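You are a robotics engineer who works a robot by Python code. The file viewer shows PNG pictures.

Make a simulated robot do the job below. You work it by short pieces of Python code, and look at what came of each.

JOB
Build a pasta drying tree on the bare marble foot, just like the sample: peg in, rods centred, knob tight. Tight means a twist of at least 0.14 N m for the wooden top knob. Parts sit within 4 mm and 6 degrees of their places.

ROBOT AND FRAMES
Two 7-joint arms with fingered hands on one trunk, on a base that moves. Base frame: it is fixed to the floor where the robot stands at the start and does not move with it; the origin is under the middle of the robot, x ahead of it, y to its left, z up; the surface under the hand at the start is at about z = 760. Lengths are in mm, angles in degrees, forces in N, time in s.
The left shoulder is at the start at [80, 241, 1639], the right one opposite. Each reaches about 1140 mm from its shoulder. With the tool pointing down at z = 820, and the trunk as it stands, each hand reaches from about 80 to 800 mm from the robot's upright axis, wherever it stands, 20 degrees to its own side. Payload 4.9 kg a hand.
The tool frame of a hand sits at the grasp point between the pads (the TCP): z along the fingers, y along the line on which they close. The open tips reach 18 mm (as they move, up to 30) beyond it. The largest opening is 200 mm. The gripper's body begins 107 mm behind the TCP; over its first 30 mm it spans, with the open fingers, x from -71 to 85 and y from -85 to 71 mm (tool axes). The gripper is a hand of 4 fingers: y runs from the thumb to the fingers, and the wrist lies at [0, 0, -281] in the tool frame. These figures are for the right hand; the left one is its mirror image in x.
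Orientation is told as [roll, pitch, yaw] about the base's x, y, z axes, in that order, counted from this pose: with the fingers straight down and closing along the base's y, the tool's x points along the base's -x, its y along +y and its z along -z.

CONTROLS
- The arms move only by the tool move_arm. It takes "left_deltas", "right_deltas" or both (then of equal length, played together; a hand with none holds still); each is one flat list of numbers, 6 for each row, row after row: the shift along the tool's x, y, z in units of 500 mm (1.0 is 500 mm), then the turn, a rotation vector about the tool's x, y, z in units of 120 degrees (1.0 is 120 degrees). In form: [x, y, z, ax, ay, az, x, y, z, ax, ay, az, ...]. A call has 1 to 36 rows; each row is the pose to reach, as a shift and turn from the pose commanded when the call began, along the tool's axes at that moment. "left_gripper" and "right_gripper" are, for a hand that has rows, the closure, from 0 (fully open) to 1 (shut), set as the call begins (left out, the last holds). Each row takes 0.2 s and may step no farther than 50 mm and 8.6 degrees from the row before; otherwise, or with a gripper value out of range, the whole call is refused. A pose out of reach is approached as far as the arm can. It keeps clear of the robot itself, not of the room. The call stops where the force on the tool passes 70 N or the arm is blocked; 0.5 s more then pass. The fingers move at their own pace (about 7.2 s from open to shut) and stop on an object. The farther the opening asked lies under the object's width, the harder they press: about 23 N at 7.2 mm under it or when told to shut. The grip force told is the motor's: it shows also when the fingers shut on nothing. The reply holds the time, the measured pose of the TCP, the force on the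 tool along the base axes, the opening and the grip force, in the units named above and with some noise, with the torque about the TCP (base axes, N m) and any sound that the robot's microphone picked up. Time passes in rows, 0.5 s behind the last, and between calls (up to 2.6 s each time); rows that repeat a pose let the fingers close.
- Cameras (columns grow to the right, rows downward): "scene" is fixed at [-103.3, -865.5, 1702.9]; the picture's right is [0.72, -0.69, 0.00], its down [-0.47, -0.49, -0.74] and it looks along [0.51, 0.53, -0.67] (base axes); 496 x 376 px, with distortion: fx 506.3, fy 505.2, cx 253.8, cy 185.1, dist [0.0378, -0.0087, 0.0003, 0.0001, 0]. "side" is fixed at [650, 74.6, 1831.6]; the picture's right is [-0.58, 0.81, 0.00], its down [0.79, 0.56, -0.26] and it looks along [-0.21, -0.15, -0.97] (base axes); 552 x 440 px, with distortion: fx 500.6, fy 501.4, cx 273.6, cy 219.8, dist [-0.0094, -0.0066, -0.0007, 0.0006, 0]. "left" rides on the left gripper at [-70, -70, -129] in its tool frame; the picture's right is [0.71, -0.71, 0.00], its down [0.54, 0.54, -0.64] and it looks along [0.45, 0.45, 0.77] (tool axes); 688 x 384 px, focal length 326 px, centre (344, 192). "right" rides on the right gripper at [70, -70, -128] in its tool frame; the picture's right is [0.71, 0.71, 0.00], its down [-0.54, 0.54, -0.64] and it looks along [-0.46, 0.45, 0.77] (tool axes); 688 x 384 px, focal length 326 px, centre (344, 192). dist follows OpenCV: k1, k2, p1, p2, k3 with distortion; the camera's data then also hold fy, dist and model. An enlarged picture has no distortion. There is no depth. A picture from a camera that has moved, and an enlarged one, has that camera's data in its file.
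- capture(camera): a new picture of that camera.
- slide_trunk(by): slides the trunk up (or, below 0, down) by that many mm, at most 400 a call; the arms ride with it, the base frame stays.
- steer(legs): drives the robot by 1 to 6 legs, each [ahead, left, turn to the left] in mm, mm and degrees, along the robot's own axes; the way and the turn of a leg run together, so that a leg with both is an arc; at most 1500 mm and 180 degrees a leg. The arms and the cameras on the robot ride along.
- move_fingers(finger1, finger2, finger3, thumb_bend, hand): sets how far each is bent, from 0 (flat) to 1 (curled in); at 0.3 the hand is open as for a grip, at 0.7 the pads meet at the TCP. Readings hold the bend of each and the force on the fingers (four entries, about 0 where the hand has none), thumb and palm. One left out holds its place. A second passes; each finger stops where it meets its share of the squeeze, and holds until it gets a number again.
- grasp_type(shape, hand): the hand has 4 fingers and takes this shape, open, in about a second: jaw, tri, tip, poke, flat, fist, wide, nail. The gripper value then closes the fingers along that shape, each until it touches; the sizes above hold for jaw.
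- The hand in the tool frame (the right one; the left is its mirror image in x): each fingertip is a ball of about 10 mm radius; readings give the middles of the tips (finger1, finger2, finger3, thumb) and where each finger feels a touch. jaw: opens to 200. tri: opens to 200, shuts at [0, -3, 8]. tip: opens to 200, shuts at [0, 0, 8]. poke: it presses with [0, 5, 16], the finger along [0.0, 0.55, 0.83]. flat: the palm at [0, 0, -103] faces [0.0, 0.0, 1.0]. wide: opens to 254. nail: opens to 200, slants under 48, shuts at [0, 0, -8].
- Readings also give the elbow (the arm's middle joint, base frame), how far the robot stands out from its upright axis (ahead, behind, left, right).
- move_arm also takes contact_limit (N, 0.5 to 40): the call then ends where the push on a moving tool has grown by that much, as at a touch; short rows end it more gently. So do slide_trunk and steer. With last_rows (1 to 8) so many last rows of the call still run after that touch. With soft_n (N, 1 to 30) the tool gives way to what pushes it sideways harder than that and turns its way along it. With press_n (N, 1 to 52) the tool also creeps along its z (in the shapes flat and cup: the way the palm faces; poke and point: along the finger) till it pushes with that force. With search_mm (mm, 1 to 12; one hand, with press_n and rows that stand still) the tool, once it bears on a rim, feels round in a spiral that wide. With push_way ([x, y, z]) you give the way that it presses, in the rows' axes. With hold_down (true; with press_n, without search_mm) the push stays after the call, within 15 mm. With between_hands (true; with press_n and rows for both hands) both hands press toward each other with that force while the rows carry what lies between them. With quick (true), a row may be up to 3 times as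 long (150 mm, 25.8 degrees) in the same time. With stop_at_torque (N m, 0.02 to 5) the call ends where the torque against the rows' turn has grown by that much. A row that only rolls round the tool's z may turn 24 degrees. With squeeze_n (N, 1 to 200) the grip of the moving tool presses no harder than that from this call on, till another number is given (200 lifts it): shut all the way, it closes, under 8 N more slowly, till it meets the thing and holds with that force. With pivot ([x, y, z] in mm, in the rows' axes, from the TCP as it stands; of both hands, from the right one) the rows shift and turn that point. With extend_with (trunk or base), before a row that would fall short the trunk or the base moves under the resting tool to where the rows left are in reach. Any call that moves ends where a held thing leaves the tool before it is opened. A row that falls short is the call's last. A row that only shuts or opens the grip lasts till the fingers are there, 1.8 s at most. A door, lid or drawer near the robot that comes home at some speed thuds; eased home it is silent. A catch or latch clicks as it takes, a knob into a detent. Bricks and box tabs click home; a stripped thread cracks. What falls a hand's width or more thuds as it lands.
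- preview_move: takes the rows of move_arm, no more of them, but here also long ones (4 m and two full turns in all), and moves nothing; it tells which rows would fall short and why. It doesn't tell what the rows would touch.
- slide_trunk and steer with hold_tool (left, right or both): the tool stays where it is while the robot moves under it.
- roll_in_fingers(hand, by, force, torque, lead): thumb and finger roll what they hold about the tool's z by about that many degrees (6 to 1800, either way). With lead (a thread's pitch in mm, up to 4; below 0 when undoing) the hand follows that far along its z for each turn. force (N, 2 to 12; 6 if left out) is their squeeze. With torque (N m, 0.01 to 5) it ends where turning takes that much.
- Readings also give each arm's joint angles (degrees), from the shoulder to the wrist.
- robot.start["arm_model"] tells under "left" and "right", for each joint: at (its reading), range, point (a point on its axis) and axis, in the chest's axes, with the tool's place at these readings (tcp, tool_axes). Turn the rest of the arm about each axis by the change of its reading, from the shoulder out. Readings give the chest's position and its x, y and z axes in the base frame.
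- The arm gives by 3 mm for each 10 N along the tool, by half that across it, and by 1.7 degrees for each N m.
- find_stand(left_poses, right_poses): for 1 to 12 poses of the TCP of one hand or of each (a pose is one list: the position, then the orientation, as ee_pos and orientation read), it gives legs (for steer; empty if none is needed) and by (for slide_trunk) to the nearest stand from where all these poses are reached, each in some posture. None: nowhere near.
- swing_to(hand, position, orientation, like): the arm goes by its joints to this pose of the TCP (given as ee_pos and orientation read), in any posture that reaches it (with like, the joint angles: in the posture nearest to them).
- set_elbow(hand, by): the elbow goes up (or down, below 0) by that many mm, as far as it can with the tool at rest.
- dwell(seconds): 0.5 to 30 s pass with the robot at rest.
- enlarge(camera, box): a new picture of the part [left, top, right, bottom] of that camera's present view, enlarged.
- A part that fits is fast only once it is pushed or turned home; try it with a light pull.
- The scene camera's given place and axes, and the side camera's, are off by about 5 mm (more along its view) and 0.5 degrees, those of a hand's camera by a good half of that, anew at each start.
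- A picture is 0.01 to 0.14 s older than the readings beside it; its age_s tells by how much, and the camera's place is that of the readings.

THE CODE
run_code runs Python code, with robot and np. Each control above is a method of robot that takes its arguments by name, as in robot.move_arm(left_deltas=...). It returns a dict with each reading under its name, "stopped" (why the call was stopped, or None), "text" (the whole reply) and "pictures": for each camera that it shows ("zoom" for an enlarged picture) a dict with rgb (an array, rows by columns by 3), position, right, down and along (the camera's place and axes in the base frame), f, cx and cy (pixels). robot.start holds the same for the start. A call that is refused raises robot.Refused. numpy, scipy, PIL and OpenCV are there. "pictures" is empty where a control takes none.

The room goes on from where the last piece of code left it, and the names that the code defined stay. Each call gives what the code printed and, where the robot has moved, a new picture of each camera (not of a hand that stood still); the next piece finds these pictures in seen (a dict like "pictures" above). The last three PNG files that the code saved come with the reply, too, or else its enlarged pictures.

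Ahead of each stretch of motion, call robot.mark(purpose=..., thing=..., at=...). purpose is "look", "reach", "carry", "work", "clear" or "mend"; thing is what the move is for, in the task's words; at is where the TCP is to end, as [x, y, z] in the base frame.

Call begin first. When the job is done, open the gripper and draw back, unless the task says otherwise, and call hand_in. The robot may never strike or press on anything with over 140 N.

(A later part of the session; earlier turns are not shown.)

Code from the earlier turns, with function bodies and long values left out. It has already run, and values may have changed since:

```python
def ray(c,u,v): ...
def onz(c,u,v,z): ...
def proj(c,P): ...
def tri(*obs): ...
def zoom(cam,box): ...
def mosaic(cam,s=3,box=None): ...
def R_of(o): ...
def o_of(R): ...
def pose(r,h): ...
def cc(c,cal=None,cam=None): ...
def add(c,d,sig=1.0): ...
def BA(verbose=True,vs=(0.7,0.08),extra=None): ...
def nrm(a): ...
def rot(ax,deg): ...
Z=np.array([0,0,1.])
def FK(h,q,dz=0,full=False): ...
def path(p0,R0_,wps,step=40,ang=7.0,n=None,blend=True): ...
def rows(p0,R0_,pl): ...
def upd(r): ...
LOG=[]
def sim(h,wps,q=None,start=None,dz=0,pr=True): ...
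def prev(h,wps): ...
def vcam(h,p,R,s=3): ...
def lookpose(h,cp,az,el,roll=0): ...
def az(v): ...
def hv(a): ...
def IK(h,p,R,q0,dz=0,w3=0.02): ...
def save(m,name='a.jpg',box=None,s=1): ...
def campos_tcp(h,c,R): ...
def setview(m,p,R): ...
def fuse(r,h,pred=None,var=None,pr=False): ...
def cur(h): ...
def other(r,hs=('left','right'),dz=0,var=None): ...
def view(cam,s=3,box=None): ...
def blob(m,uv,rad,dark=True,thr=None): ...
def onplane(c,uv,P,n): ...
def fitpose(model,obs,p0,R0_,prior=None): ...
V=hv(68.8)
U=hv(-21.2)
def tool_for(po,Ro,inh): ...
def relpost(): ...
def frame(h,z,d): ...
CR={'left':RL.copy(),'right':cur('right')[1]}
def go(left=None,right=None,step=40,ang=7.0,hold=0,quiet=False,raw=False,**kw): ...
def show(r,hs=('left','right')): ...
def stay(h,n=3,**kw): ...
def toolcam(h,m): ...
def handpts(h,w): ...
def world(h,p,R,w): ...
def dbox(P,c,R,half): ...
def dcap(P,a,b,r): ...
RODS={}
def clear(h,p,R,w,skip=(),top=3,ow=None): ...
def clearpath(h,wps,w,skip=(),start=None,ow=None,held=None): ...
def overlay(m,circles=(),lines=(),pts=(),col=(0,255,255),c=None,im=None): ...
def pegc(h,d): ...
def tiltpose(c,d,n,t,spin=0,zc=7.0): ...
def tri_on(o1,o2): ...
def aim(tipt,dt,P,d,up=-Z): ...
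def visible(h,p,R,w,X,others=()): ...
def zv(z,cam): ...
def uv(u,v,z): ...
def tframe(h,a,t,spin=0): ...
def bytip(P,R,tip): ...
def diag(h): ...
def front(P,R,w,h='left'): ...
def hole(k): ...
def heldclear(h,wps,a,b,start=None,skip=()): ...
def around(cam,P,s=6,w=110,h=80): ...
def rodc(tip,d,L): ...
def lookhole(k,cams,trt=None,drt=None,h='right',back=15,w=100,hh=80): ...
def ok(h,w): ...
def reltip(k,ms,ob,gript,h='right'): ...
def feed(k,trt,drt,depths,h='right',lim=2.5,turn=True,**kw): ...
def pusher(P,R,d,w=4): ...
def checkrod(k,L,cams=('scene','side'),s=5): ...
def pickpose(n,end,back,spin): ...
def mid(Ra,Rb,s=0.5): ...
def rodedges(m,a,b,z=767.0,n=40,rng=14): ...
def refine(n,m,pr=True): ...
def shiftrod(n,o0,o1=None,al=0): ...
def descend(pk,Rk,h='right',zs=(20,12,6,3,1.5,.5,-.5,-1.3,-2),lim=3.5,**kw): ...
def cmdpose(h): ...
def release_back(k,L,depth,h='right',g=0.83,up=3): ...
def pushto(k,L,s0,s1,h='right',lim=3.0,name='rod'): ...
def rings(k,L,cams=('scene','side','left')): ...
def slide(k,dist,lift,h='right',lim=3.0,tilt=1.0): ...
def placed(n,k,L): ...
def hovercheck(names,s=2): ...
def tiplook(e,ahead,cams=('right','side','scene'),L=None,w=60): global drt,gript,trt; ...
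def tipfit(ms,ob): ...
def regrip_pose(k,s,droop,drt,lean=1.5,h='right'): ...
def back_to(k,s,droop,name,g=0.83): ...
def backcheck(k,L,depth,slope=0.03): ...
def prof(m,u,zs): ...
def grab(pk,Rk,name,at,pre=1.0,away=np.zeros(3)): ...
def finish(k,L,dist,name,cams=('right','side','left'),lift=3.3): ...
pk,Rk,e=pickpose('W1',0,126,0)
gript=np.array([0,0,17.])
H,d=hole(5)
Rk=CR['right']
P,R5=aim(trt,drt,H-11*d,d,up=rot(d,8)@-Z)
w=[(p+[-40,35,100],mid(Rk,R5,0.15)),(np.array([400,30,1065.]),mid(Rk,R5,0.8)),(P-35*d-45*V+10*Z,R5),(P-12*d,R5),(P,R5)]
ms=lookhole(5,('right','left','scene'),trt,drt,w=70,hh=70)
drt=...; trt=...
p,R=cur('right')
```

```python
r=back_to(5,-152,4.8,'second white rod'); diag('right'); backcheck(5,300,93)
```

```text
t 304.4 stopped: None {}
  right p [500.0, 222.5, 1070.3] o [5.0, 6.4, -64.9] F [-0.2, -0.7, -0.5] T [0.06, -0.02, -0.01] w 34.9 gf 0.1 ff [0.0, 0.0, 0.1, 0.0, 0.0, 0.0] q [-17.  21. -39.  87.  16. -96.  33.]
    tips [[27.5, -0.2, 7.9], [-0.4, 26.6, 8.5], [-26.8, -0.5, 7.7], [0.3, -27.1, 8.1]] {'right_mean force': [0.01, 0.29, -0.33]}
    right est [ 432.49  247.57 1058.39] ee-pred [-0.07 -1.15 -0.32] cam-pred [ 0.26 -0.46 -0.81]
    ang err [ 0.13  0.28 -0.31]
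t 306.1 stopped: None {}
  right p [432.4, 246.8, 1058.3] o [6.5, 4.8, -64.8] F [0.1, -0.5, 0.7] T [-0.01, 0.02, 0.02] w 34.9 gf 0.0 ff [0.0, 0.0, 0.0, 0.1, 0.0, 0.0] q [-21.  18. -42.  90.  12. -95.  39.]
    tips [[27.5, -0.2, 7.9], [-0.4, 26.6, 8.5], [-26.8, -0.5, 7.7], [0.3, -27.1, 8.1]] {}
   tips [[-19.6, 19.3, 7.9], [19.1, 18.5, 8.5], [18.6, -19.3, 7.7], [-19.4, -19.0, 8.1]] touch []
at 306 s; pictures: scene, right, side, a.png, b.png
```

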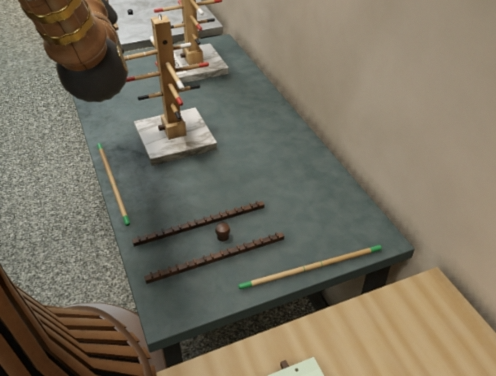

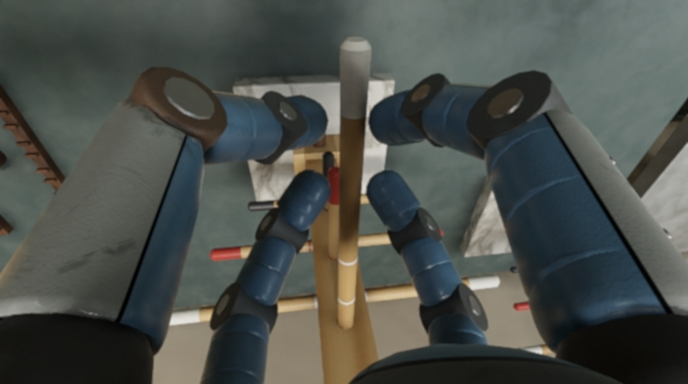

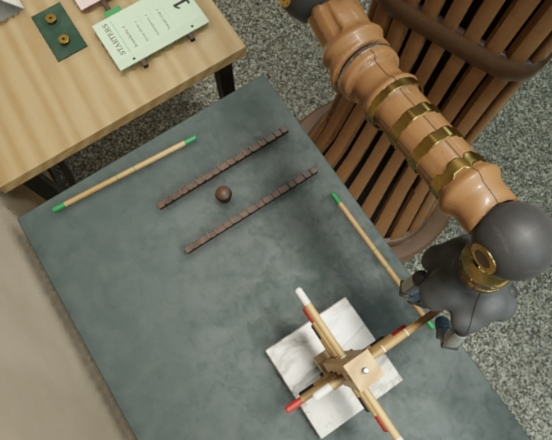

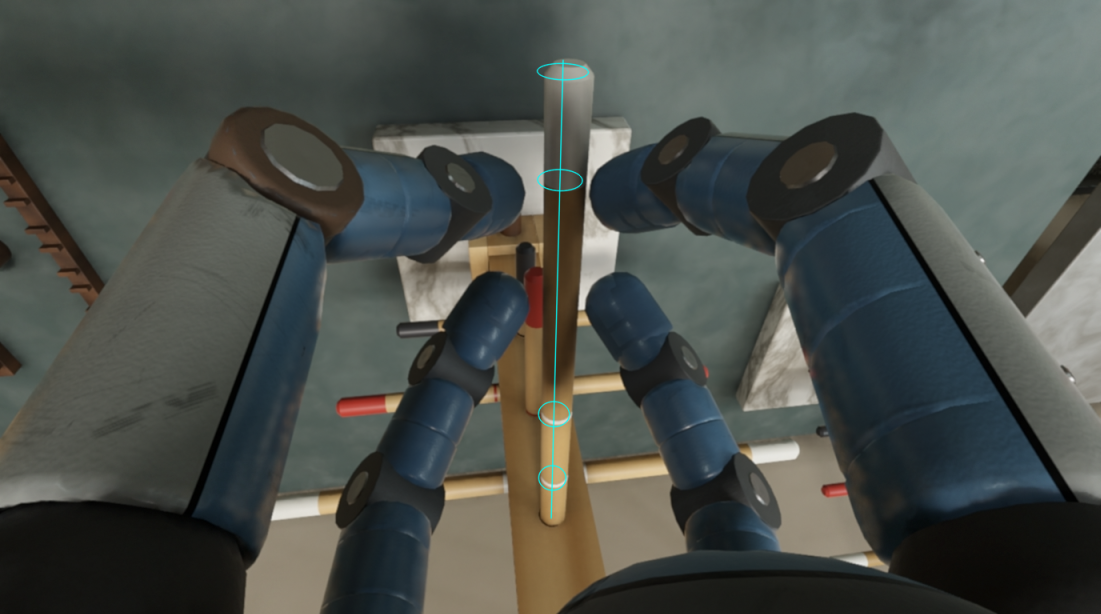

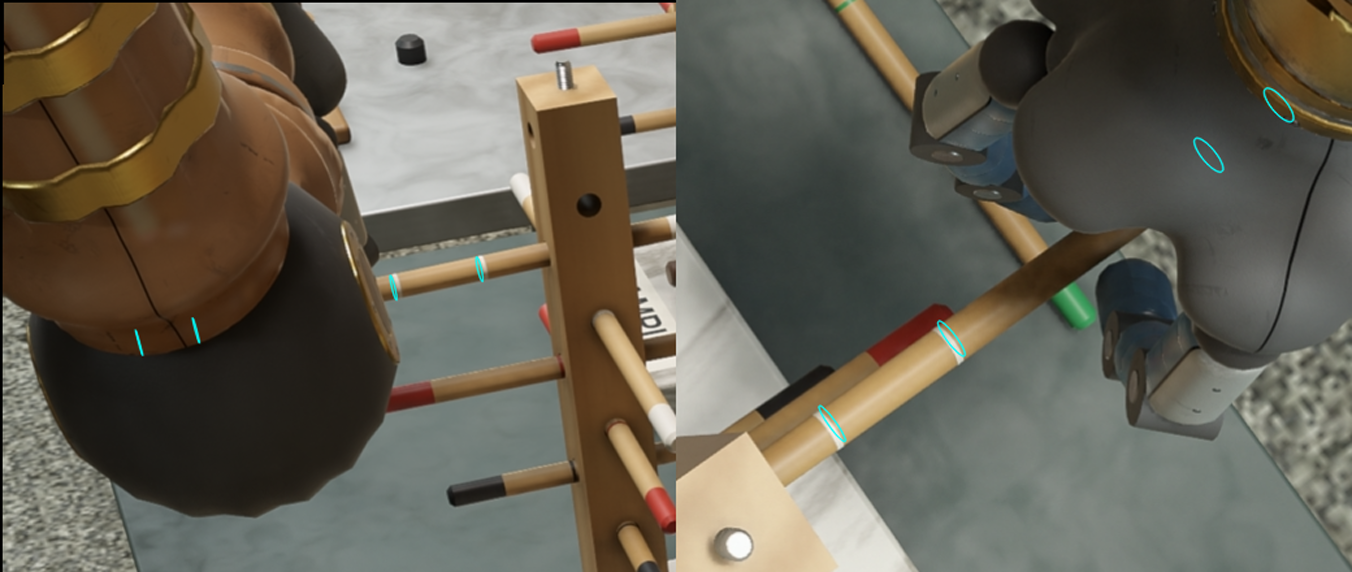

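```python
def finish(k,L,dist,name,cams=('right','side','left'),lift=3.3):
    H,d=hole(k)
    robot.mark(purpose='work',thing=name,at=(cur('right')[0]+dist*d+3*Z).round().tolist())
    r=stay('right',2,right_gripper=1.0,squeeze_n=5); diag('right')
    t=LOG[-1].get('right_touch',[])
    if len(t)==4 and all(x is not None and 2<x[2]<11 for x in t):
        r=slide(k,dist,lift); rings(k,L,cams)
finish(5,300,76.8,'second white rod')
```

```text
t 307.7 stopped: None {}
  right p [432.3, 246.6, 1058.3] o [6.4, 5.0, -64.7] F [0.2, -0.9, -0.2] T [-0.03, 0.0, 0.05] w 19.0 gf 4.7 ff [5.0, 4.2, 3.1, 0.0, 6.0, 0.1] q [-21.  18. -42.  91.  12. -95.  39.]
    tips [[17.3, 2.2, 8.3], [2.6, 17.9, 6.8], [-17.2, -2.2, 5.9], [0.0, -16.6, 7.9]] {'right_mean force': [-0.18, 0.22, 0.04], 'right_touch': [[12.6, -3.5, 7.5], [-2.9, 12.0, 6.8], [-11.0, 4.6, 6.8], [4.7, -11.6, 6.5]]}
   tips [[-10.7, 13.8, 8.3], [10.8, 14.5, 6.8], [10.6, -13.7, 5.9], [-11.7, -11.7, 7.9]] touch [[-11.4, 6.4, 7.5], [10.5, 6.4, 6.8], [11.0, -4.5, 6.8], [-11.5, -4.9, 6.5]]
    right est [ 504.17  220.18 1061.82] ee-pred [-0.23  1.88  1.1 ] cam-pred [1.19 0.5  1.45]
    ang err [ 0.24 -0.15 -0.11]
t 311.8 stopped: None {}
  right p [503.8, 221.5, 1062.4] o [6.2, 5.5, -64.7] F [-0.4, 0.6, 0.0] T [0.01, -0.07, 0.06] w 18.3 gf 4.8 ff [6.5, 5.5, 4.1, 0.1, 7.7, 0.1] q [-17.  21. -39.  86.  15. -94.  32.]
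    tips [[17.4, 1.9, 8.7], [1.8, 18.3, 6.9], [-16.8, -0.9, 7.7], [0.0, -17.3, 7.6]] {'right_touch': [[13.1, -3.1, 7.7], [-4.6, 13.3, 7.2], [-12.2, 4.3, 7.2], [5.2, -11.9, 7.2]]}
   tips [[-11.0, 13.6, 8.7], [11.7, 14.2, 6.9], [11.2, -12.5, 7.7], [-12.2, -12.2, 7.6]] touch [[-11.5, 7.1, 7.7], [12.7, 6.2, 7.2], [11.7, -5.6, 7.2], [-12.1, -4.7, 7.2]]
moved 76.71611315561026
at 312 s; pictures: scene, right, side, b.png
```

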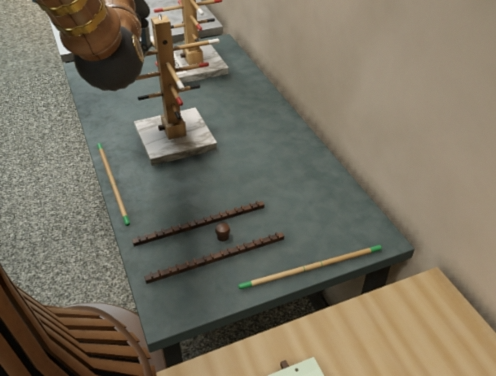

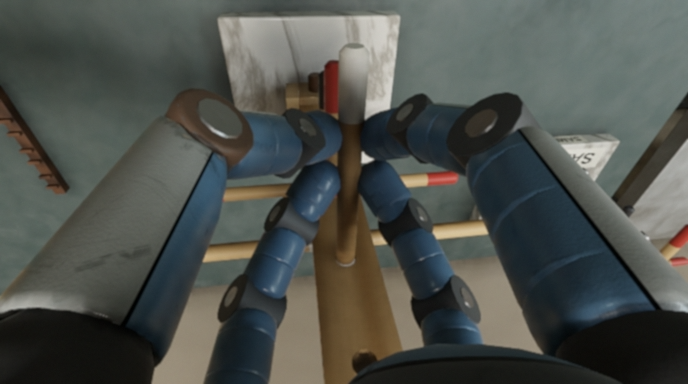

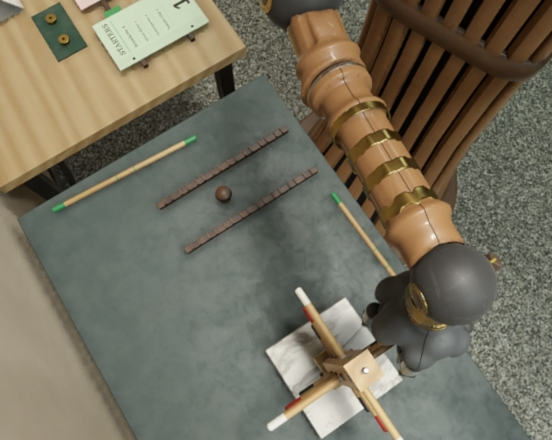

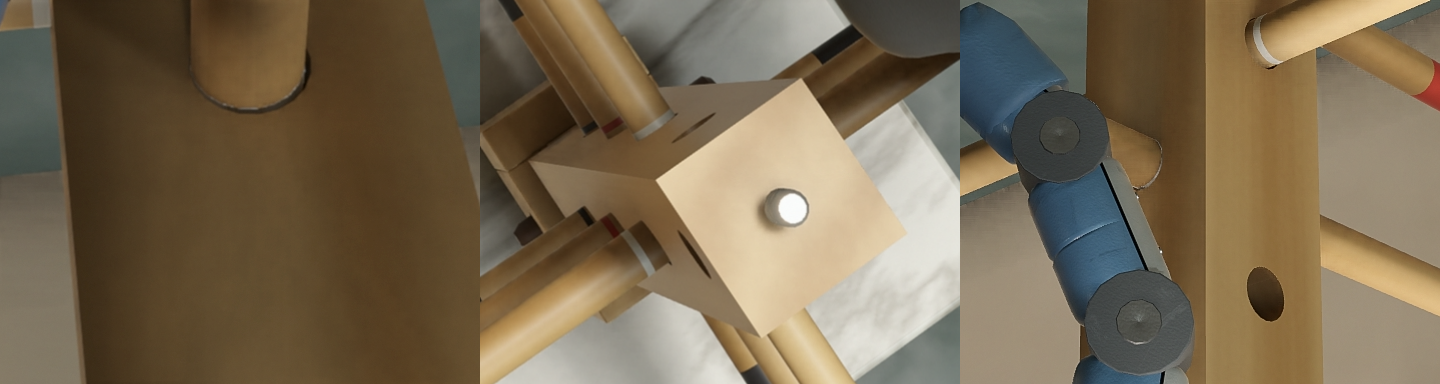

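```python
p,R=cur('right')
robot.mark(purpose='work',thing='second white rod',at=(p-2.6*d).round().tolist())
r=go(right=[(p-2.6*d,CR['right'])],raw=True,contact_limit=3)
rings(5,300,('right','side','left'))
m=around('side',(RODS['G2'][0]+RODS['G2'][1])/2,4,130,160); refine('G2',m)
```

```text
right est [ 502.14  221.23 1062.01] ee-pred [1.05 0.28 0.17] cam-pred [1.25 0.38 1.07]
    ang err [ 0.04 -0.29 -0.09]
t 312.3 stopped: None {}
  right p [502.8, 221.4, 1062.0] o [6.3, 5.3, -64.7] F [0.7, 0.8, 0.7] T [-0.01, 0.01, 0.05] w 18.3 gf 5.2 ff [6.6, 5.4, 4.0, 0.0, 7.6, 0.1] q [-17.  21. -39.  86.  14. -94.  32.]
    tips [[17.4, 1.9, 8.7], [1.8, 18.3, 6.9], [-16.8, -0.9, 7.7], [0.0, -17.3, 7.6]] {'right_touch': [[12.4, -3.3, 7.6], [-3.5, 12.1, 7.4], [-12.6, 3.4, 6.0], [4.3, -11.4, 7.3]]}
G2 side edges 25 s 34.0 214.0 offset ends [ 0.01 -0.77] rms 0.05 width 12.7
at 312 s; pictures: scene, side, b.png
```

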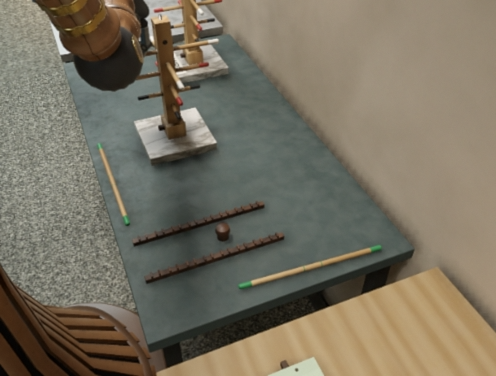

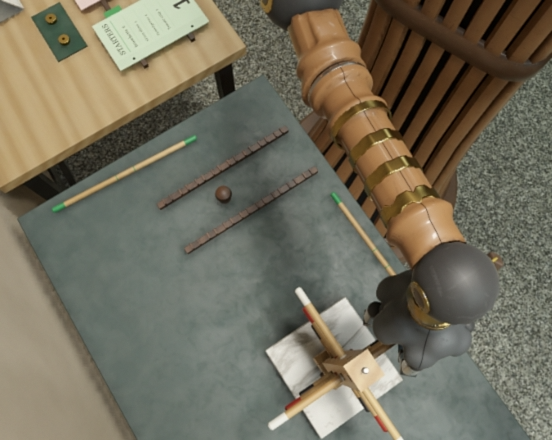

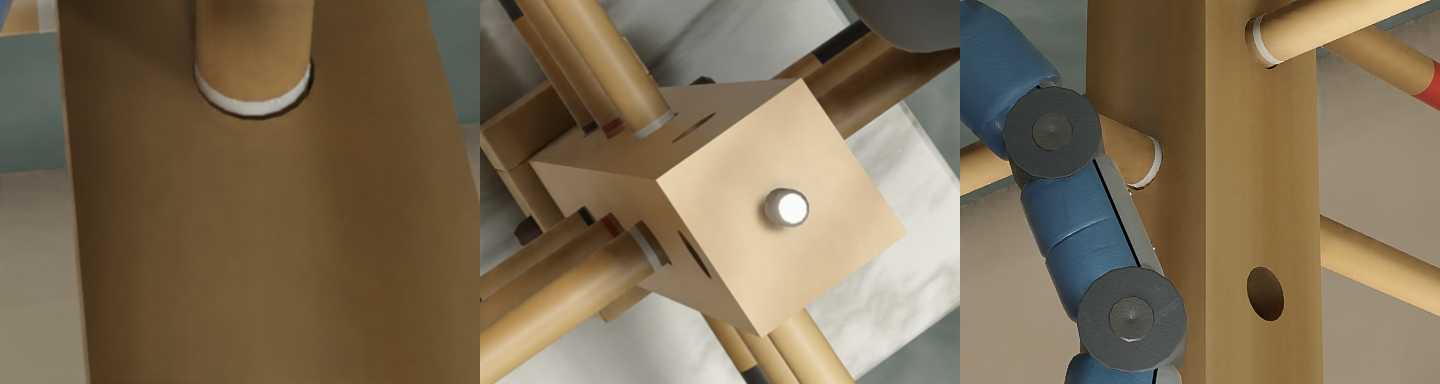

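```python
placed('W1',5,300)
shiftrod('G2',0.1,-1.3)
p,R=cur('right'); Rr=CR['right']
pk,Rk,e=pickpose('G2',0,180,0); print(pk,o_of(Rk),pk@U,pk@V)
w=[(p-24*Rr[:,2]-6*U,Rr),(p+34*Z-60*U-50*V,Rr),(p-125*U-110*V-20*Z,mid(Rr,Rk,0.25)),(pk+80*Z,mid(Rr,Rk,0.92)),(pk+28*Z,Rk)]
clearpath('right',w,36); q=sim('right',w+[(pk,Rk)]); ok('right',w+[(pk-3*Z,Rk)]); print(clear('right',pk,Rk,35,top=5))
```

```text
[347.67 150.53 779.5 ] [ 0.    0.   24.66] 269.7068538379503 266.0727609802899
  clear right [(2.5, 'W1', 'dist'), (20.6, 'G2', 'dist'), (23.9, 'post', 'prox'), (29.0, 'table', 'dist'), (33.3, 'stud', 'palm')]
  sim right [ 495.  220. 1086.] q [-18.  20. -38.  90.  14. -98.  32.] err 0.0 elbow [ 250. -154. 1292.]
  sim right [ 428.  196. 1096.] q [ -18.   12.  -37.  101.    9. -102.   32.] err 0.0 elbow [ 189. -173. 1269.]
  sim right [ 346.  164. 1042.] q [-19.   0. -36. 105.   3. -99.   8.] err 0.0 elbow [ 104. -201. 1252.]
  sim right [348. 151. 860.] q [-25.   4. -32.  76.   3. -79. -51.] err 0.0 elbow [ 131. -186. 1256.]
  sim right [348. 151. 808.] q [-29.   7. -32.  65.   4. -71. -56.] err 0.0 elbow [ 151. -171. 1261.]
  sim right [348. 151. 780.] q [-31.  10. -32.  58.   6. -66. -55.] err 0.0 elbow [ 163. -160. 1265.]
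[(1.0, 'table', 'dist'), (2.8, 'G2', 'dist'), (64.4, 'marble', 'prox'), (77.6, 'W1', 'wrist'), (97.8, 'R1', 'palm')]
at 312 s; pictures: scene, side
```

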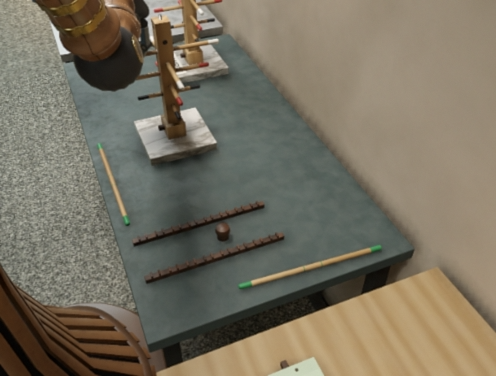

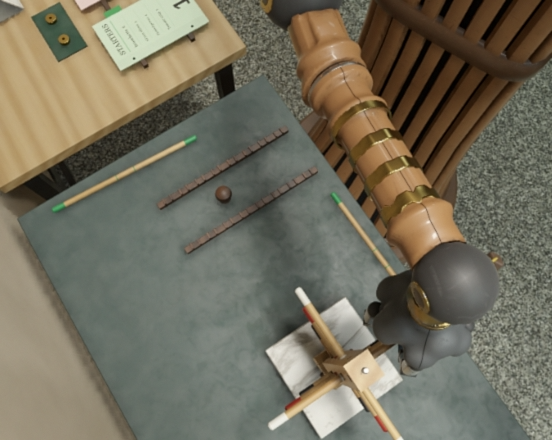

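```python
robot.mark(purpose='clear',thing='second white rod',at=w[1][0].round().tolist())
stay('right',1,right_gripper=0.83,squeeze_n=200)
robot.mark(purpose='reach',thing='green rod',at=pk.round().tolist())
r=go(right=w,step=38); diag('right')
m=hovercheck(['G2']); print(cmdpose('right'))
```

```text
t 313.5 stopped: None {}
  right p [502.2, 221.5, 1062.2] o [6.0, 5.5, -64.8] F [-1.1, -0.3, 0.4] T [-0.01, -0.02, 0.0] w 33.6 gf 0.1 ff [0.0, 0.0, 0.0, 0.0, 0.0, 0.0] q [-17.  21. -39.  86.  14. -94.  32.]
    tips [[25.8, 0.5, 7.7], [0.9, 26.4, 7.7], [-26.3, 1.0, 7.8], [0.8, -26.8, 7.8]] {'right_mean force': [0.13, -0.22, 0.16]}
    right est [347.55 149.32 806.88] ee-pred [ 0.43 -1.73 -1.2 ] cam-pred [-1.06 -1.43 -0.24]
    ang err [-0.13  0.05  0.24]
t 317.6 stopped: None {}
  right p [348.1, 148.8, 806.3] o [-0.1, 0.1, 24.9] F [0.4, -0.6, -0.9] T [0.03, 0.0, -0.02] w 33.5 gf 0.1 ff [0.0, 0.1, 0.1, 0.1, 0.0, 0.0] q [-15.   9. -50.  65.   8. -71. -52.]
    tips [[25.0, -0.1, 7.0], [0.3, 27.5, 8.3], [-26.3, 1.0, 7.8], [0.8, -26.8, 7.8]] {}
   tips [[-17.7, 17.6, 7.0], [19.2, 19.7, 8.3], [19.3, -17.9, 7.8], [-19.5, -18.4, 7.8]] touch []
G2 right edges 28 s 124.0 326.0 offset ends [0.27 0.49] rms 0.04 width 12.0
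[346.62 150.12 807.73]
at 318 s; pictures: scene, right, side, a.png
```

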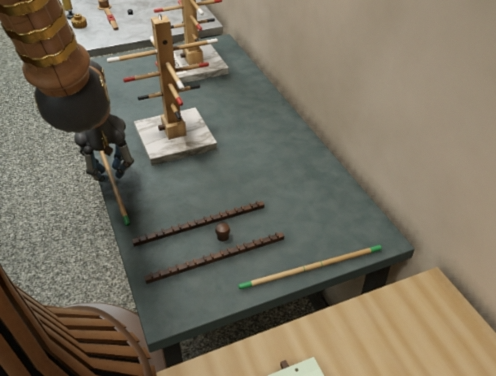

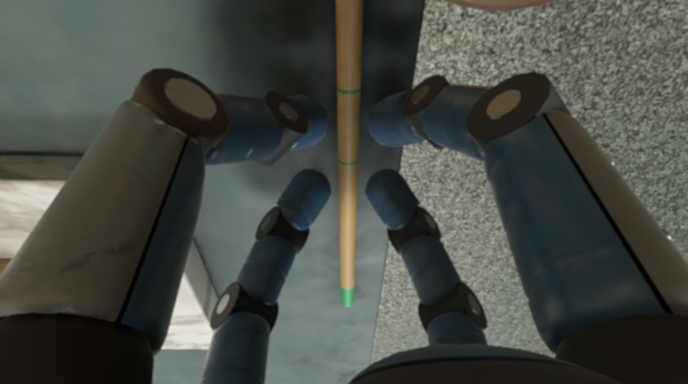

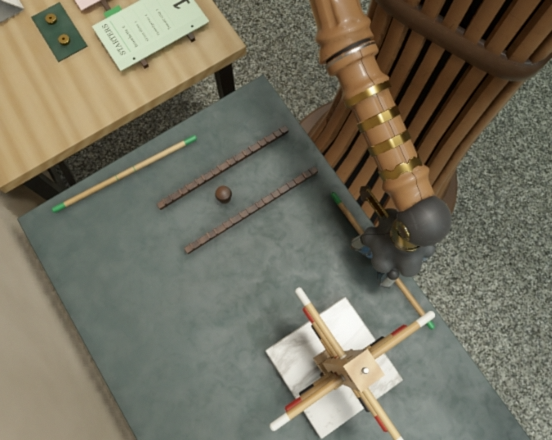

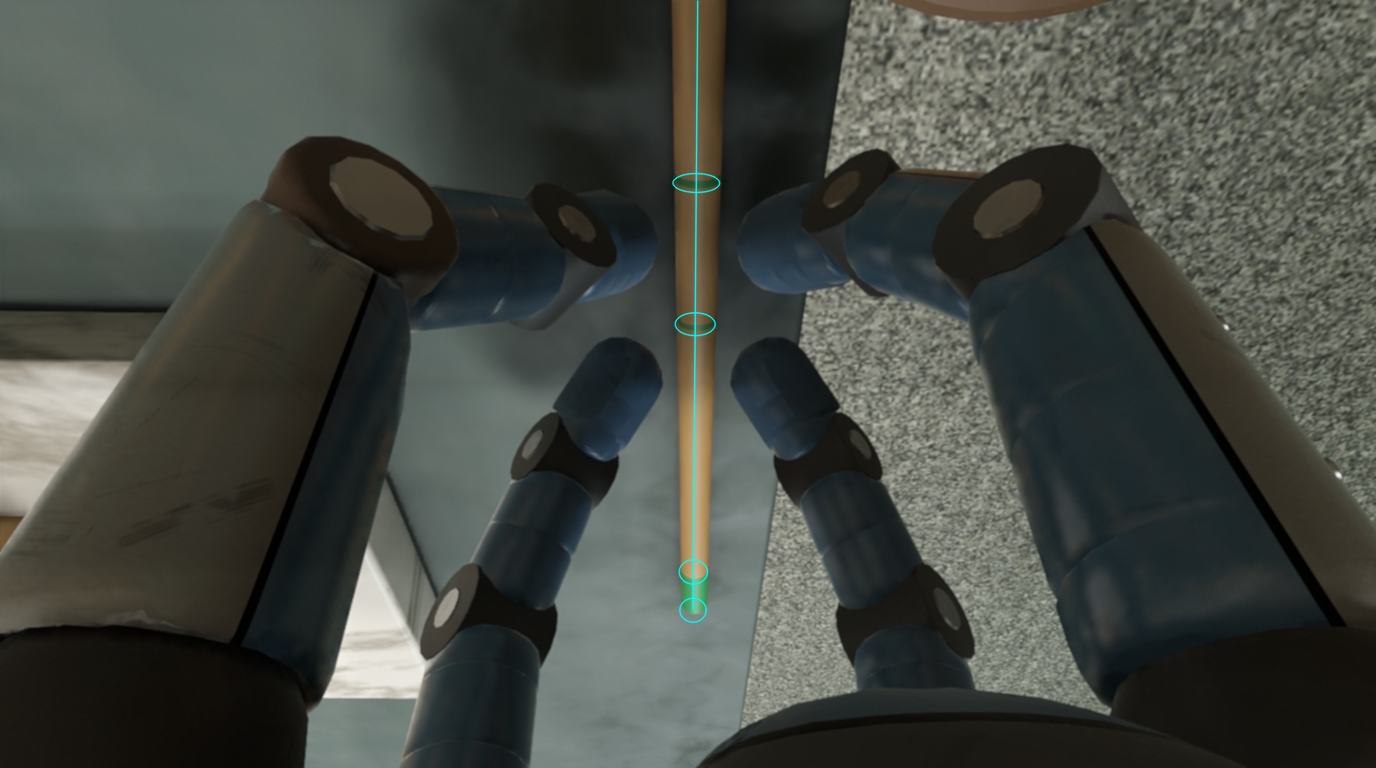

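```python
pk,Rk,e=pickpose('G2',0,181,0)
H,d=hole(6)
if grab(pk,Rk,'green rod',H-70*d+15*Z): ms=tiplook(e,179)
```

```text
right est [347.   152.09 780.32] ee-pred [-0.22  0.93  3.4 ] cam-pred [-2.24  0.17  3.98]
    ang err [-0.09 -0.04  0.14]
t 320.4 stopped: stopped in row 10 (right hand): the force on the tool changed by as much as was asked; the commanded pose now lies on the row's line, as far along as the tool got {'stopped in row 10 (right hand)': "the force on the tool changed by as much as was asked; the commanded pose now lies on the row's line, as far along as the tool got"}
  right p [347.8, 152.4, 780.1] o [-0.1, 0.0, 24.8] F [1.1, 0.1, 0.5] T [0.01, 0.01, 0.02] w 34.9 gf 0.0 ff [0.1, 0.1, 0.0, 0.0, 0.0, 0.0] q [-19.  12. -51.  58.  10. -66. -50.]
    tips [[25.0, -0.1, 7.0], [0.3, 27.5, 8.3], [-26.3, 1.0, 7.8], [-0.4, -27.0, 8.4]] {}
   tips [[-17.7, 17.6, 7.0], [19.2, 19.7, 8.3], [19.3, -17.9, 7.8], [-18.8, -19.4, 8.4]] touch []
t 322.0 stopped: None {}
  right p [348.0, 152.5, 780.3] o [-0.1, 0.0, 24.8] F [-0.1, -0.9, 3.5] T [-0.04, -0.03, 0.04] w 17.2 gf 5.3 ff [3.8, 3.0, 2.6, 0.1, 4.4, 0.0] q [-19.  12. -51.  58.  10. -66. -50.]
    tips [[14.8, 2.0, 7.5], [1.5, 16.2, 6.8], [-14.7, -1.0, 7.6], [-0.3, -17.3, 7.4]] {'right_mean force': [-0.04, -0.19, 2.72], 'right_touch': [[10.1, -3.5, 11.7], [-2.5, 11.1, 10.3], [-9.5, 3.9, 9.8], [4.9, -11.6, 9.5]]}
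   tips [[-9.1, 11.9, 7.5], [10.4, 12.5, 6.8], [9.7, -11.1, 7.6], [-12.0, -12.4, 7.4]] touch [[-9.6, 4.7, 11.7], [9.6, 6.1, 10.3], [9.5, -4.0, 9.8], [-11.7, -4.7, 9.5]]
    right est [347.43 151.82 810.27] ee-pred [ 0.61 -0.26  1.78] cam-pred [ 0.29 -0.82  0.68]
    ang err [0.05 0.03 0.06]
t 323.6 stopped: None {}
  right p [347.7, 151.9, 811.1] o [0.0, 0.0, 24.8] F [-0.5, 1.6, 0.0] T [0.0, 0.0, 0.0] w 16.3 gf 9.0 ff [6.1, 6.2, 6.4, 0.1, 5.2, 0.0] q [-16.  10. -50.  65.   8. -71. -52.]
    tips [[14.3, 1.8, 6.4], [2.2, 14.2, 5.8], [-14.0, -2.2, 6.6], [0.0, -13.0, 6.4]] {'right_touch': [[10.6, -1.1, 15.3], [-1.0, 10.0, 13.1], [-10.4, 1.3, 13.2], [2.5, -11.2, 12.3]]}
   tips [[-8.8, 11.4, 6.4], [8.5, 11.6, 5.8], [8.3, -11.5, 6.6], [-9.2, -9.2, 6.4]] touch [[-8.3, 6.7, 15.3], [7.8, 6.4, 13.1], [8.3, -6.4, 13.2], [-9.7, -6.2, 12.3]]
right [182.76 230.49] [183.36 126.58]
side [210.02 215.28] [159.08 147.43]
scene [182.55 170.2 ] [193.79 201.46]
at 324 s; pictures: scene, right, side, a.png
```

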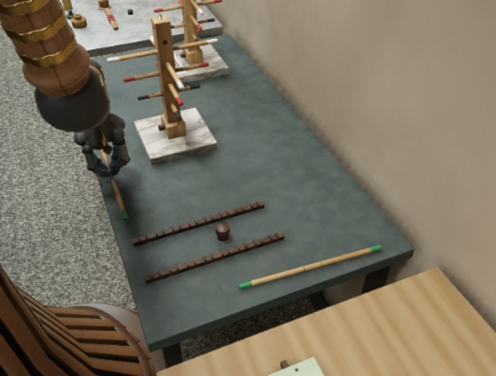

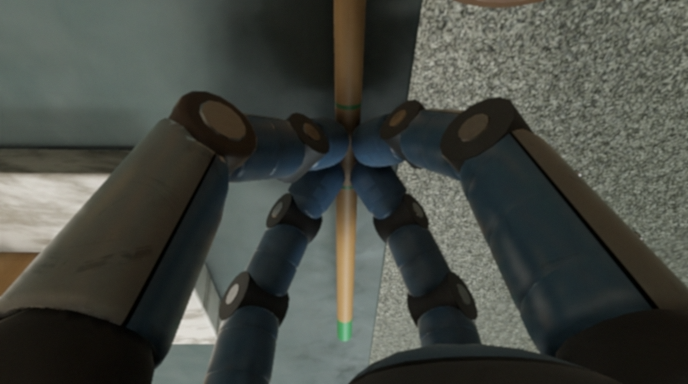

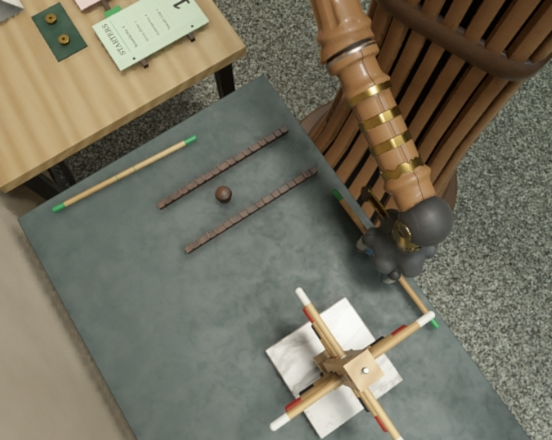

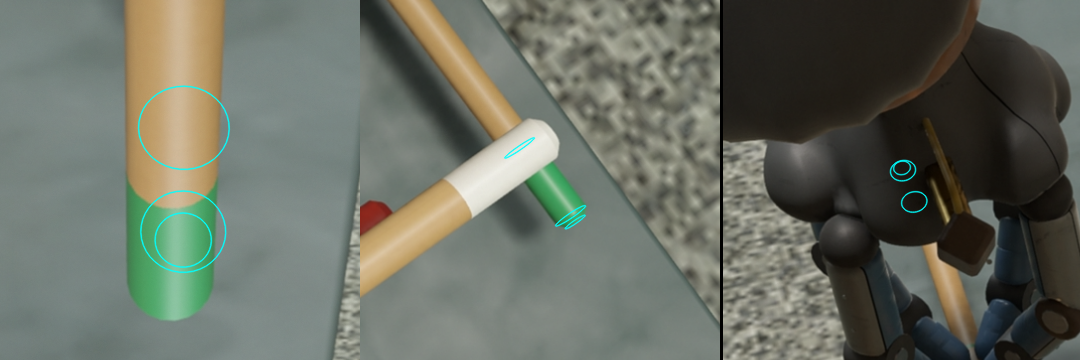

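```python
trt,drt=tipfit(ms,{'right':{2.5:(170,278),30:(172,166)},'side':{2.5:(209,214)}})
RODS.pop('G2',None)
H,d=hole(6); p,R=cur('right'); Rk=CR['right']
P,R6=aim(trt,drt,H-11*d,d,up=rot(d,-14)@-Z); print(P@U,P@V,P)
w=[(uv(285,235,900),Rk),(uv(350,160,1060),mid(Rk,R6,0.7)),(P-30*d-40*U,R6),(P-12*d,R6),(P,R6)]
clearpath('right',w,16); heldclear('right',w,trt,trt-360*drt); ok('right',w); sim('right',w+[(P+120*d,R6)])
for dep in (105,110,115,120): print(dep,clear('right',H+dep*d-R6@trt,R6,35))
```

```text
T [411.01 317.53 801.94] len 177.6553428177968 dir [0.36 0.93 0.04] res mm [-0.2 -0.1 -0.2 -0.   0.3 -0.2]
481.9329641867516 180.4930802925582 [ 514.59   -6.   1103.03]
  clear right [(-55.7, 'post', 'wrist'), (-34.3, 'stud', 'wrist'), (-29.9, 'W1', 'neck'), (-29.2, 'W2', 'neck'), (-26.7, 'R1', 'cam')]
  held [('post', -15.0), ('socket', -13.8), ('peg', -2.4), ('W1', 0.1), ('marble', 14.6)]
right hand would fall short: row 1, 2, 3 (row 1: the arm is stretched; short by 417.0 mm and 0.0 degrees; another posture of the arm reaches the last pose; with extend_with the robot looks for a place from which the rows are in reach)
right fingertips at the last pose, as now bent (base frame): [[502.0, -11.0, 1093.0], [508.0, 5.0, 1092.0], [529.0, -3.0, 1098.0], [521.0, -19.0, 1098.0]]
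Traceback (most recent call last):
  File "code135", line 6, in <module>
    clearpath('right',w,16); heldclear('right',w,trt,trt-360*drt); ok('right',w); sim('right',w+[(P+120*d,R6)])
                                                                   ~~^^^^^^^^^^^
  File "code68", line 19, in ok
    if 'every row' not in t: print(t); raise SystemExit('not in reach')
                                       ^^^^^^^^^^^^^^^^^^^^^^^^^^^^^^^^
SystemExit: not in reach
at 324 s; pictures: scene, side
```

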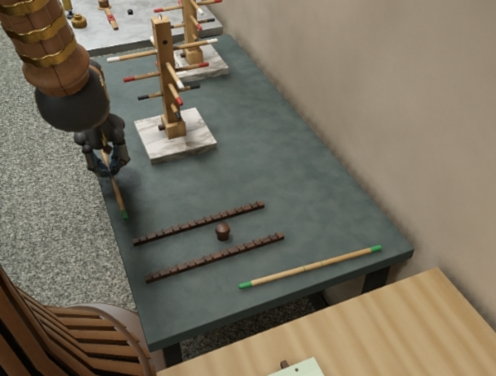

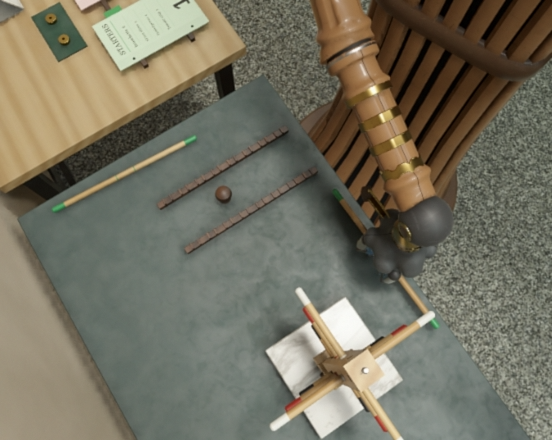

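```python
A=lambda u,v,z:u*U+v*V+z*Z
w=[(A(285,225,890),Rk),(A(350,160,1060),mid(Rk,R6,0.7)),(P-30*d-40*U,R6),(P-12*d,R6),(P,R6)]
clearpath('right',w,16); heldclear('right',w,trt,trt-360*drt); ok('right',w); sim('right',w+[(P+120*d,R6)])
for dep in (105,110,115,120): print(dep,clear('right',H+dep*d-R6@trt,R6,35))
```

```text
clear right [(36.4, 'table', 'dist'), (70.3, 'W2', 'dist'), (83.9, 'W1', 'wrist'), (85.0, 'marble', 'mid'), (86.7, 'R1', 'palm')]
  held [('post', 5.4), ('table', 22.5), ('W1', 32.6), ('R1', 34.5), ('rail1', 49.6)]
  sim right [347. 107. 890.] q [ -9.  -2. -41.  86.  -1. -84. -64.] err 0.0 elbow [  89. -208. 1252.]
  sim right [ 384.   23. 1060.] q [ -10.   -9.  -33.  115.  -15. -104.  -76.] err 0.0 elbow [  38. -221. 1253.]
  sim right [ 466.  -20. 1103.] q [  -8.   -3.  -29.  116.  -15. -107.  -83.] err 0.0 elbow [  86. -216. 1251.]
  sim right [ 510.  -17. 1103.] q [  -8.    2.  -27.  111.  -12. -106.  -83.] err 0.0 elbow [ 127. -211. 1254.]
  sim right [ 515.   -6. 1103.] q [  -9.    3.  -27.  110.  -12. -107.  -82.] err 0.0 elbow [ 137. -208. 1256.]
  sim right [ 558.  106. 1103.] q [ -18.   18.  -30.   93.   -5. -105.  -69.] err 0.0 elbow [ 233. -164. 1285.]
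105 [(17.0, 'post', 'mid'), (34.7, 'stud', 'prox'), (52.3, 'W2', 'dist')]
110 [(12.7, 'post', 'mid'), (30.7, 'stud', 'prox'), (52.3, 'W2', 'dist')]
115 [(8.5, 'post', 'mid'), (26.9, 'stud', 'prox'), (52.3, 'W2', 'dist')]
120 [(4.8, 'post', 'mid'), (23.3, 'stud', 'prox'), (49.5, 'W1', 'dist')]
at 324 s; pictures: scene, side
```

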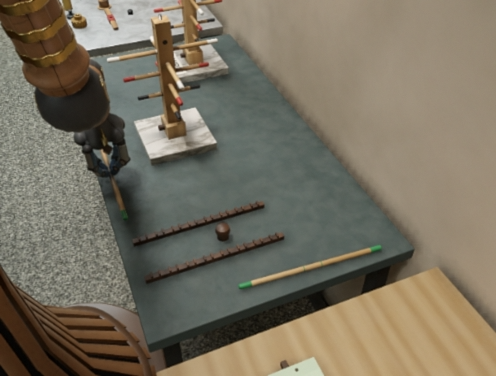

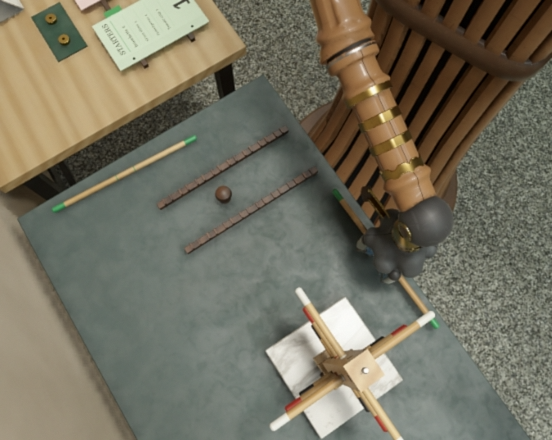

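```python
r=go(right=w,step=26,ang=6); diag('right')
ms=lookhole(6,('right','side','scene'),trt,drt,w=70,hh=70)
save(np.hstack([ms['right']['rgb'][110:350,110:330],ms['side']['rgb'][100:340,100:320]]),'b.png',s=3)
```

```text
right est [ 513.7    -5.57 1101.37] ee-pred [-1.69  1.1  -2.13] cam-pred [-0.18 -0.35 -1.88]
    ang err [ 0.11  0.1  -0.08]
t 328.2 stopped: None {}
  right p [512.9, -4.9, 1100.9] o [-11.6, -8.0, 25.0] F [-0.5, 0.6, 0.0] T [0.01, 0.01, -0.01] w 16.3 gf 9.4 ff [6.8, 6.2, 7.2, 0.1, 6.2, 0.0] q [  -4.    3.  -33.  110.  -12. -107.  -81.]
    tips [[14.3, 1.8, 6.4], [2.2, 14.2, 5.8], [-14.3, -2.7, 5.6], [0.0, -13.0, 6.4]] {'right_touch': [[11.0, -1.5, 14.5], [-0.8, 9.8, 12.9], [-10.9, 1.3, 14.2], [2.8, -10.6, 12.8]]}
   tips [[-8.8, 11.4, 6.4], [8.5, 11.6, 5.8], [8.2, -12.0, 5.6], [-9.2, -9.2, 6.4]] touch [[-8.8, 6.7, 14.5], [7.5, 6.4, 12.9], [8.6, -6.8, 14.2], [-9.5, -5.5, 12.8]]
right hole [214.4 269.8] last circle [222.9 211.6] cap [225.   99.7]
side hole [251.1 268.4] last circle [220.4 218.6] cap [154.9 121.3]
scene hole [204.7 201.1] last circle [211.9 218.1] cap [229.8 246.5]
at 328 s; pictures: scene, right, side, a.png, b.png
```

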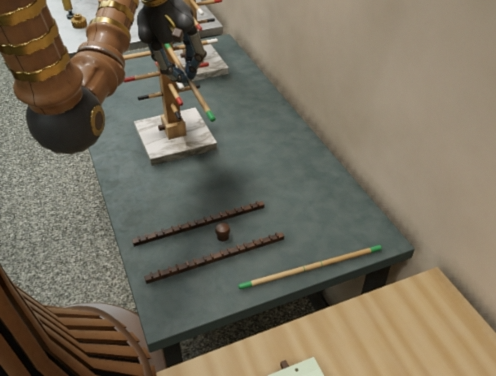

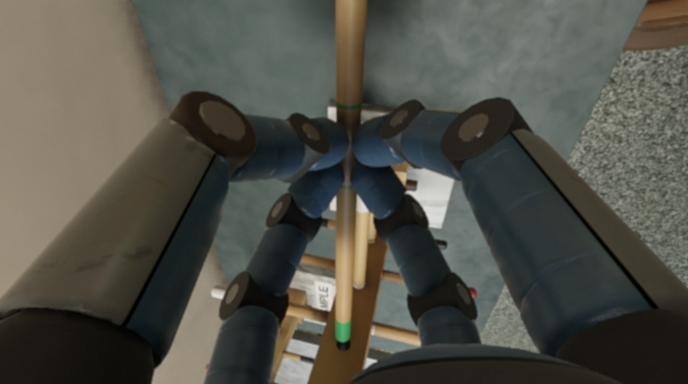

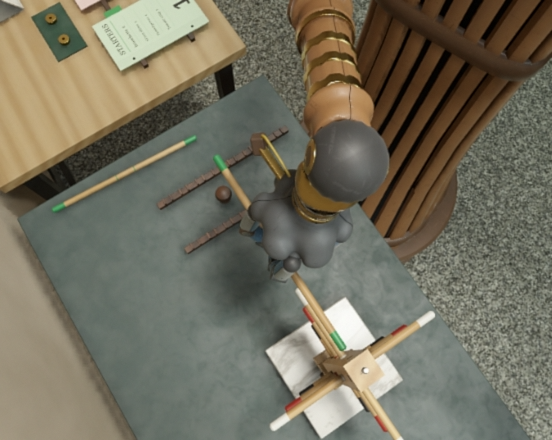

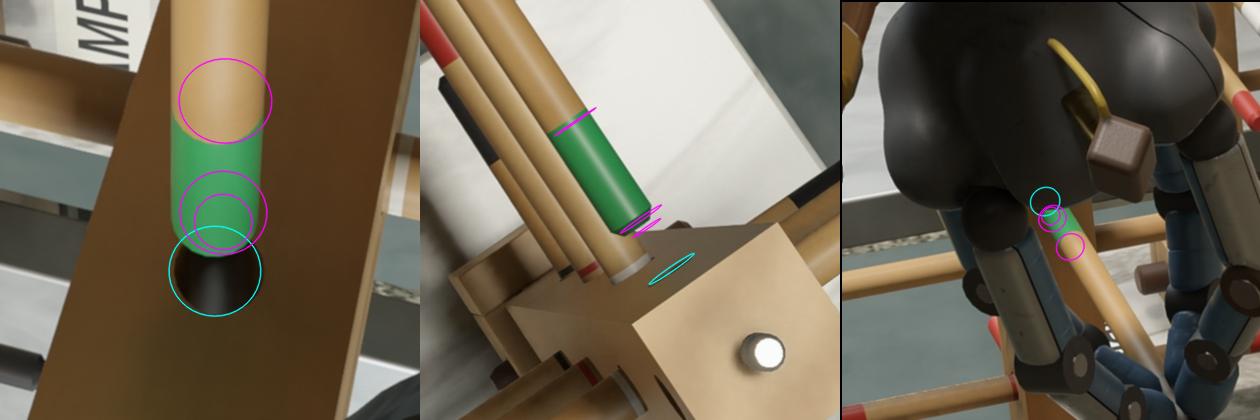

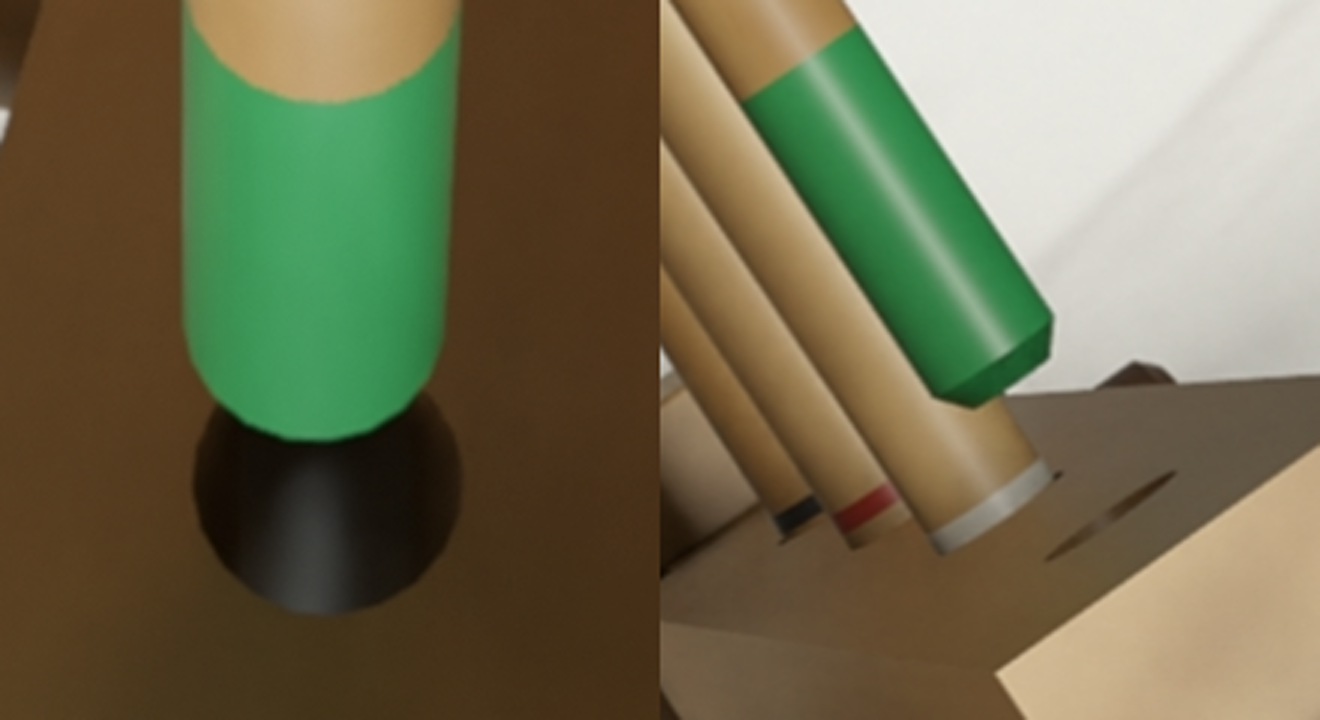

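```python
trt,drt=reltip(6,ms,{'right':((219.3,270.5),{2.5:(214.5,215),30:(217.2,101.8)}),'side':((250.5,272),{2.5:(211.3,219),30:(147.2,121)})},gript)
r=feed(6,trt,drt,[-9,-5,-2,0,2,5]+list(np.arange(10,106,5))+[107],turn=False)
```

```text
tip-hole (along,left,up) [-12.71  -0.76   0.42] dir [-0.58  0.68] len 175.9 res [-0.2  0.3  0.4 -0.3  0.1  0.1 -0.4  0.1]
    right est [ 556.78  106.72 1101.52] ee-pred [1.22 1.19 0.55] cam-pred [ 0.23 -0.05  0.7 ]
    ang err [ 0.08  0.07 -0.06]
t 334.0 stopped: None {}
  right p [557.5, 107.5, 1101.7] o [-11.6, -8.0, 25.0] F [0.3, 0.5, 0.3] T [0.0, 0.02, 0.02] w 16.3 gf 8.9 ff [7.0, 6.4, 7.2, 0.0, 6.2, 0.0] q [ -13.   18.  -38.   94.   -3. -106.  -66.]
    tips [[14.3, 1.8, 6.4], [2.2, 14.2, 5.8], [-14.3, -2.7, 5.6], [0.0, -13.0, 6.4]] {'right_touch': [[10.9, -1.1, 15.5], [-1.3, 10.0, 12.2], [-10.2, 1.0, 14.0], [2.6, -10.3, 13.4]]}
   tips [[-8.8, 11.4, 6.4], [8.5, 11.6, 5.8], [8.2, -12.0, 5.6], [-9.2, -9.2, 6.4]] touch [[-8.5, 6.9, 15.5], [8.0, 6.2, 12.2], [7.9, -6.5, 14.0], [-9.1, -5.4, 13.4]]
tip now [107.57  -0.31   0.55] dir [-0.58  0.78]
at 334 s; pictures: scene, right, side
```

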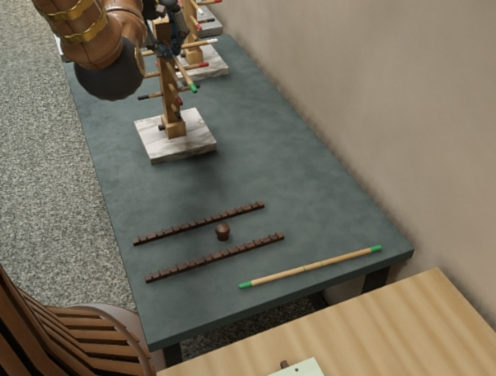

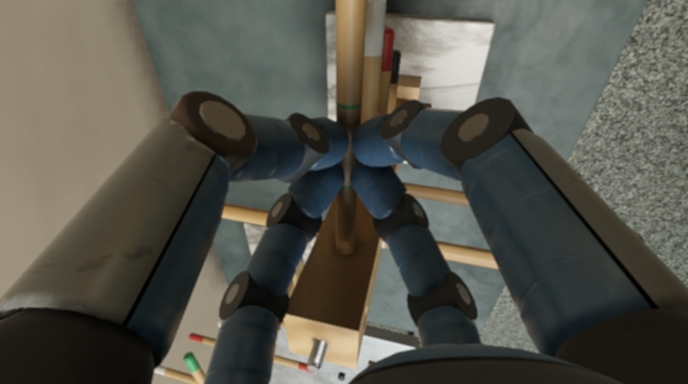

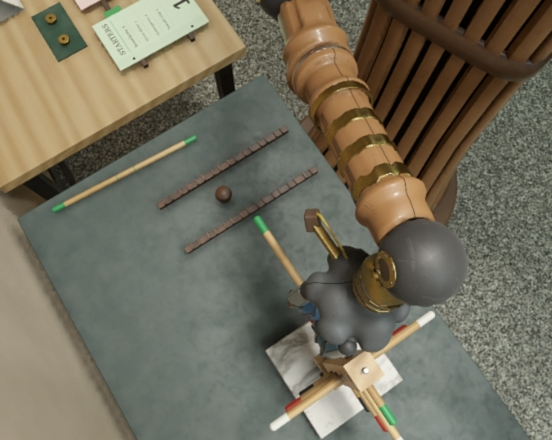

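```python
r=back_to(6,-167,5.2,'green rod'); diag('right'); backcheck(6,360,107)
m=around('side',H-40*d,6,70,70); save(overlay(m,[(H+s*d+s*0.03*Z,d,6.5) for s in(0,-51,-95)]),'c.png',s=2)
```

```text
t 335.0 stopped: None {}
  right p [557.6, 107.3, 1101.8] o [-11.6, -8.0, 25.0] F [-0.2, 0.2, 0.3] T [-0.03, 0.01, 0.0] w 33.4 gf 0.0 ff [0.1, 0.0, 0.0, 0.1, 0.1, 0.0] q [ -13.   18.  -38.   94.   -3. -106.  -66.]
    tips [[27.5, 0.7, 7.4], [0.3, 26.4, 8.1], [-27.3, 0.2, 8.0], [-0.2, -27.1, 7.9]] {'right_mean force': [0.05, 0.1, -0.33]}
    right est [ 524.5    11.67 1088.99] ee-pred [ 0.96 -1.   -0.55] cam-pred [ 0.4  -3.32  0.01]
    ang err [-0.07  0.12 -0.08]
t 337.0 stopped: None {}
  right p [525.1, 11.6, 1088.6] o [-9.1, -10.6, 25.8] F [-0.3, -0.7, -0.9] T [-0.02, 0.03, 0.01] w 33.4 gf 0.1 ff [0.0, 0.1, 0.0, 0.0, 0.0, 0.0] q [  -2.    3.  -35.  108.   -9. -102.  -81.]
    tips [[27.1, 0.0, 9.0], [0.3, 26.4, 8.1], [-27.3, 0.2, 8.0], [-0.2, -27.1, 7.9]] {}
   tips [[-19.2, 19.2, 9.0], [18.5, 18.9, 8.1], [19.4, -19.2, 8.0], [-19.0, -19.3, 7.9]] touch []
at 337 s; pictures: scene, right, side, a.png, b.png, c.png
```

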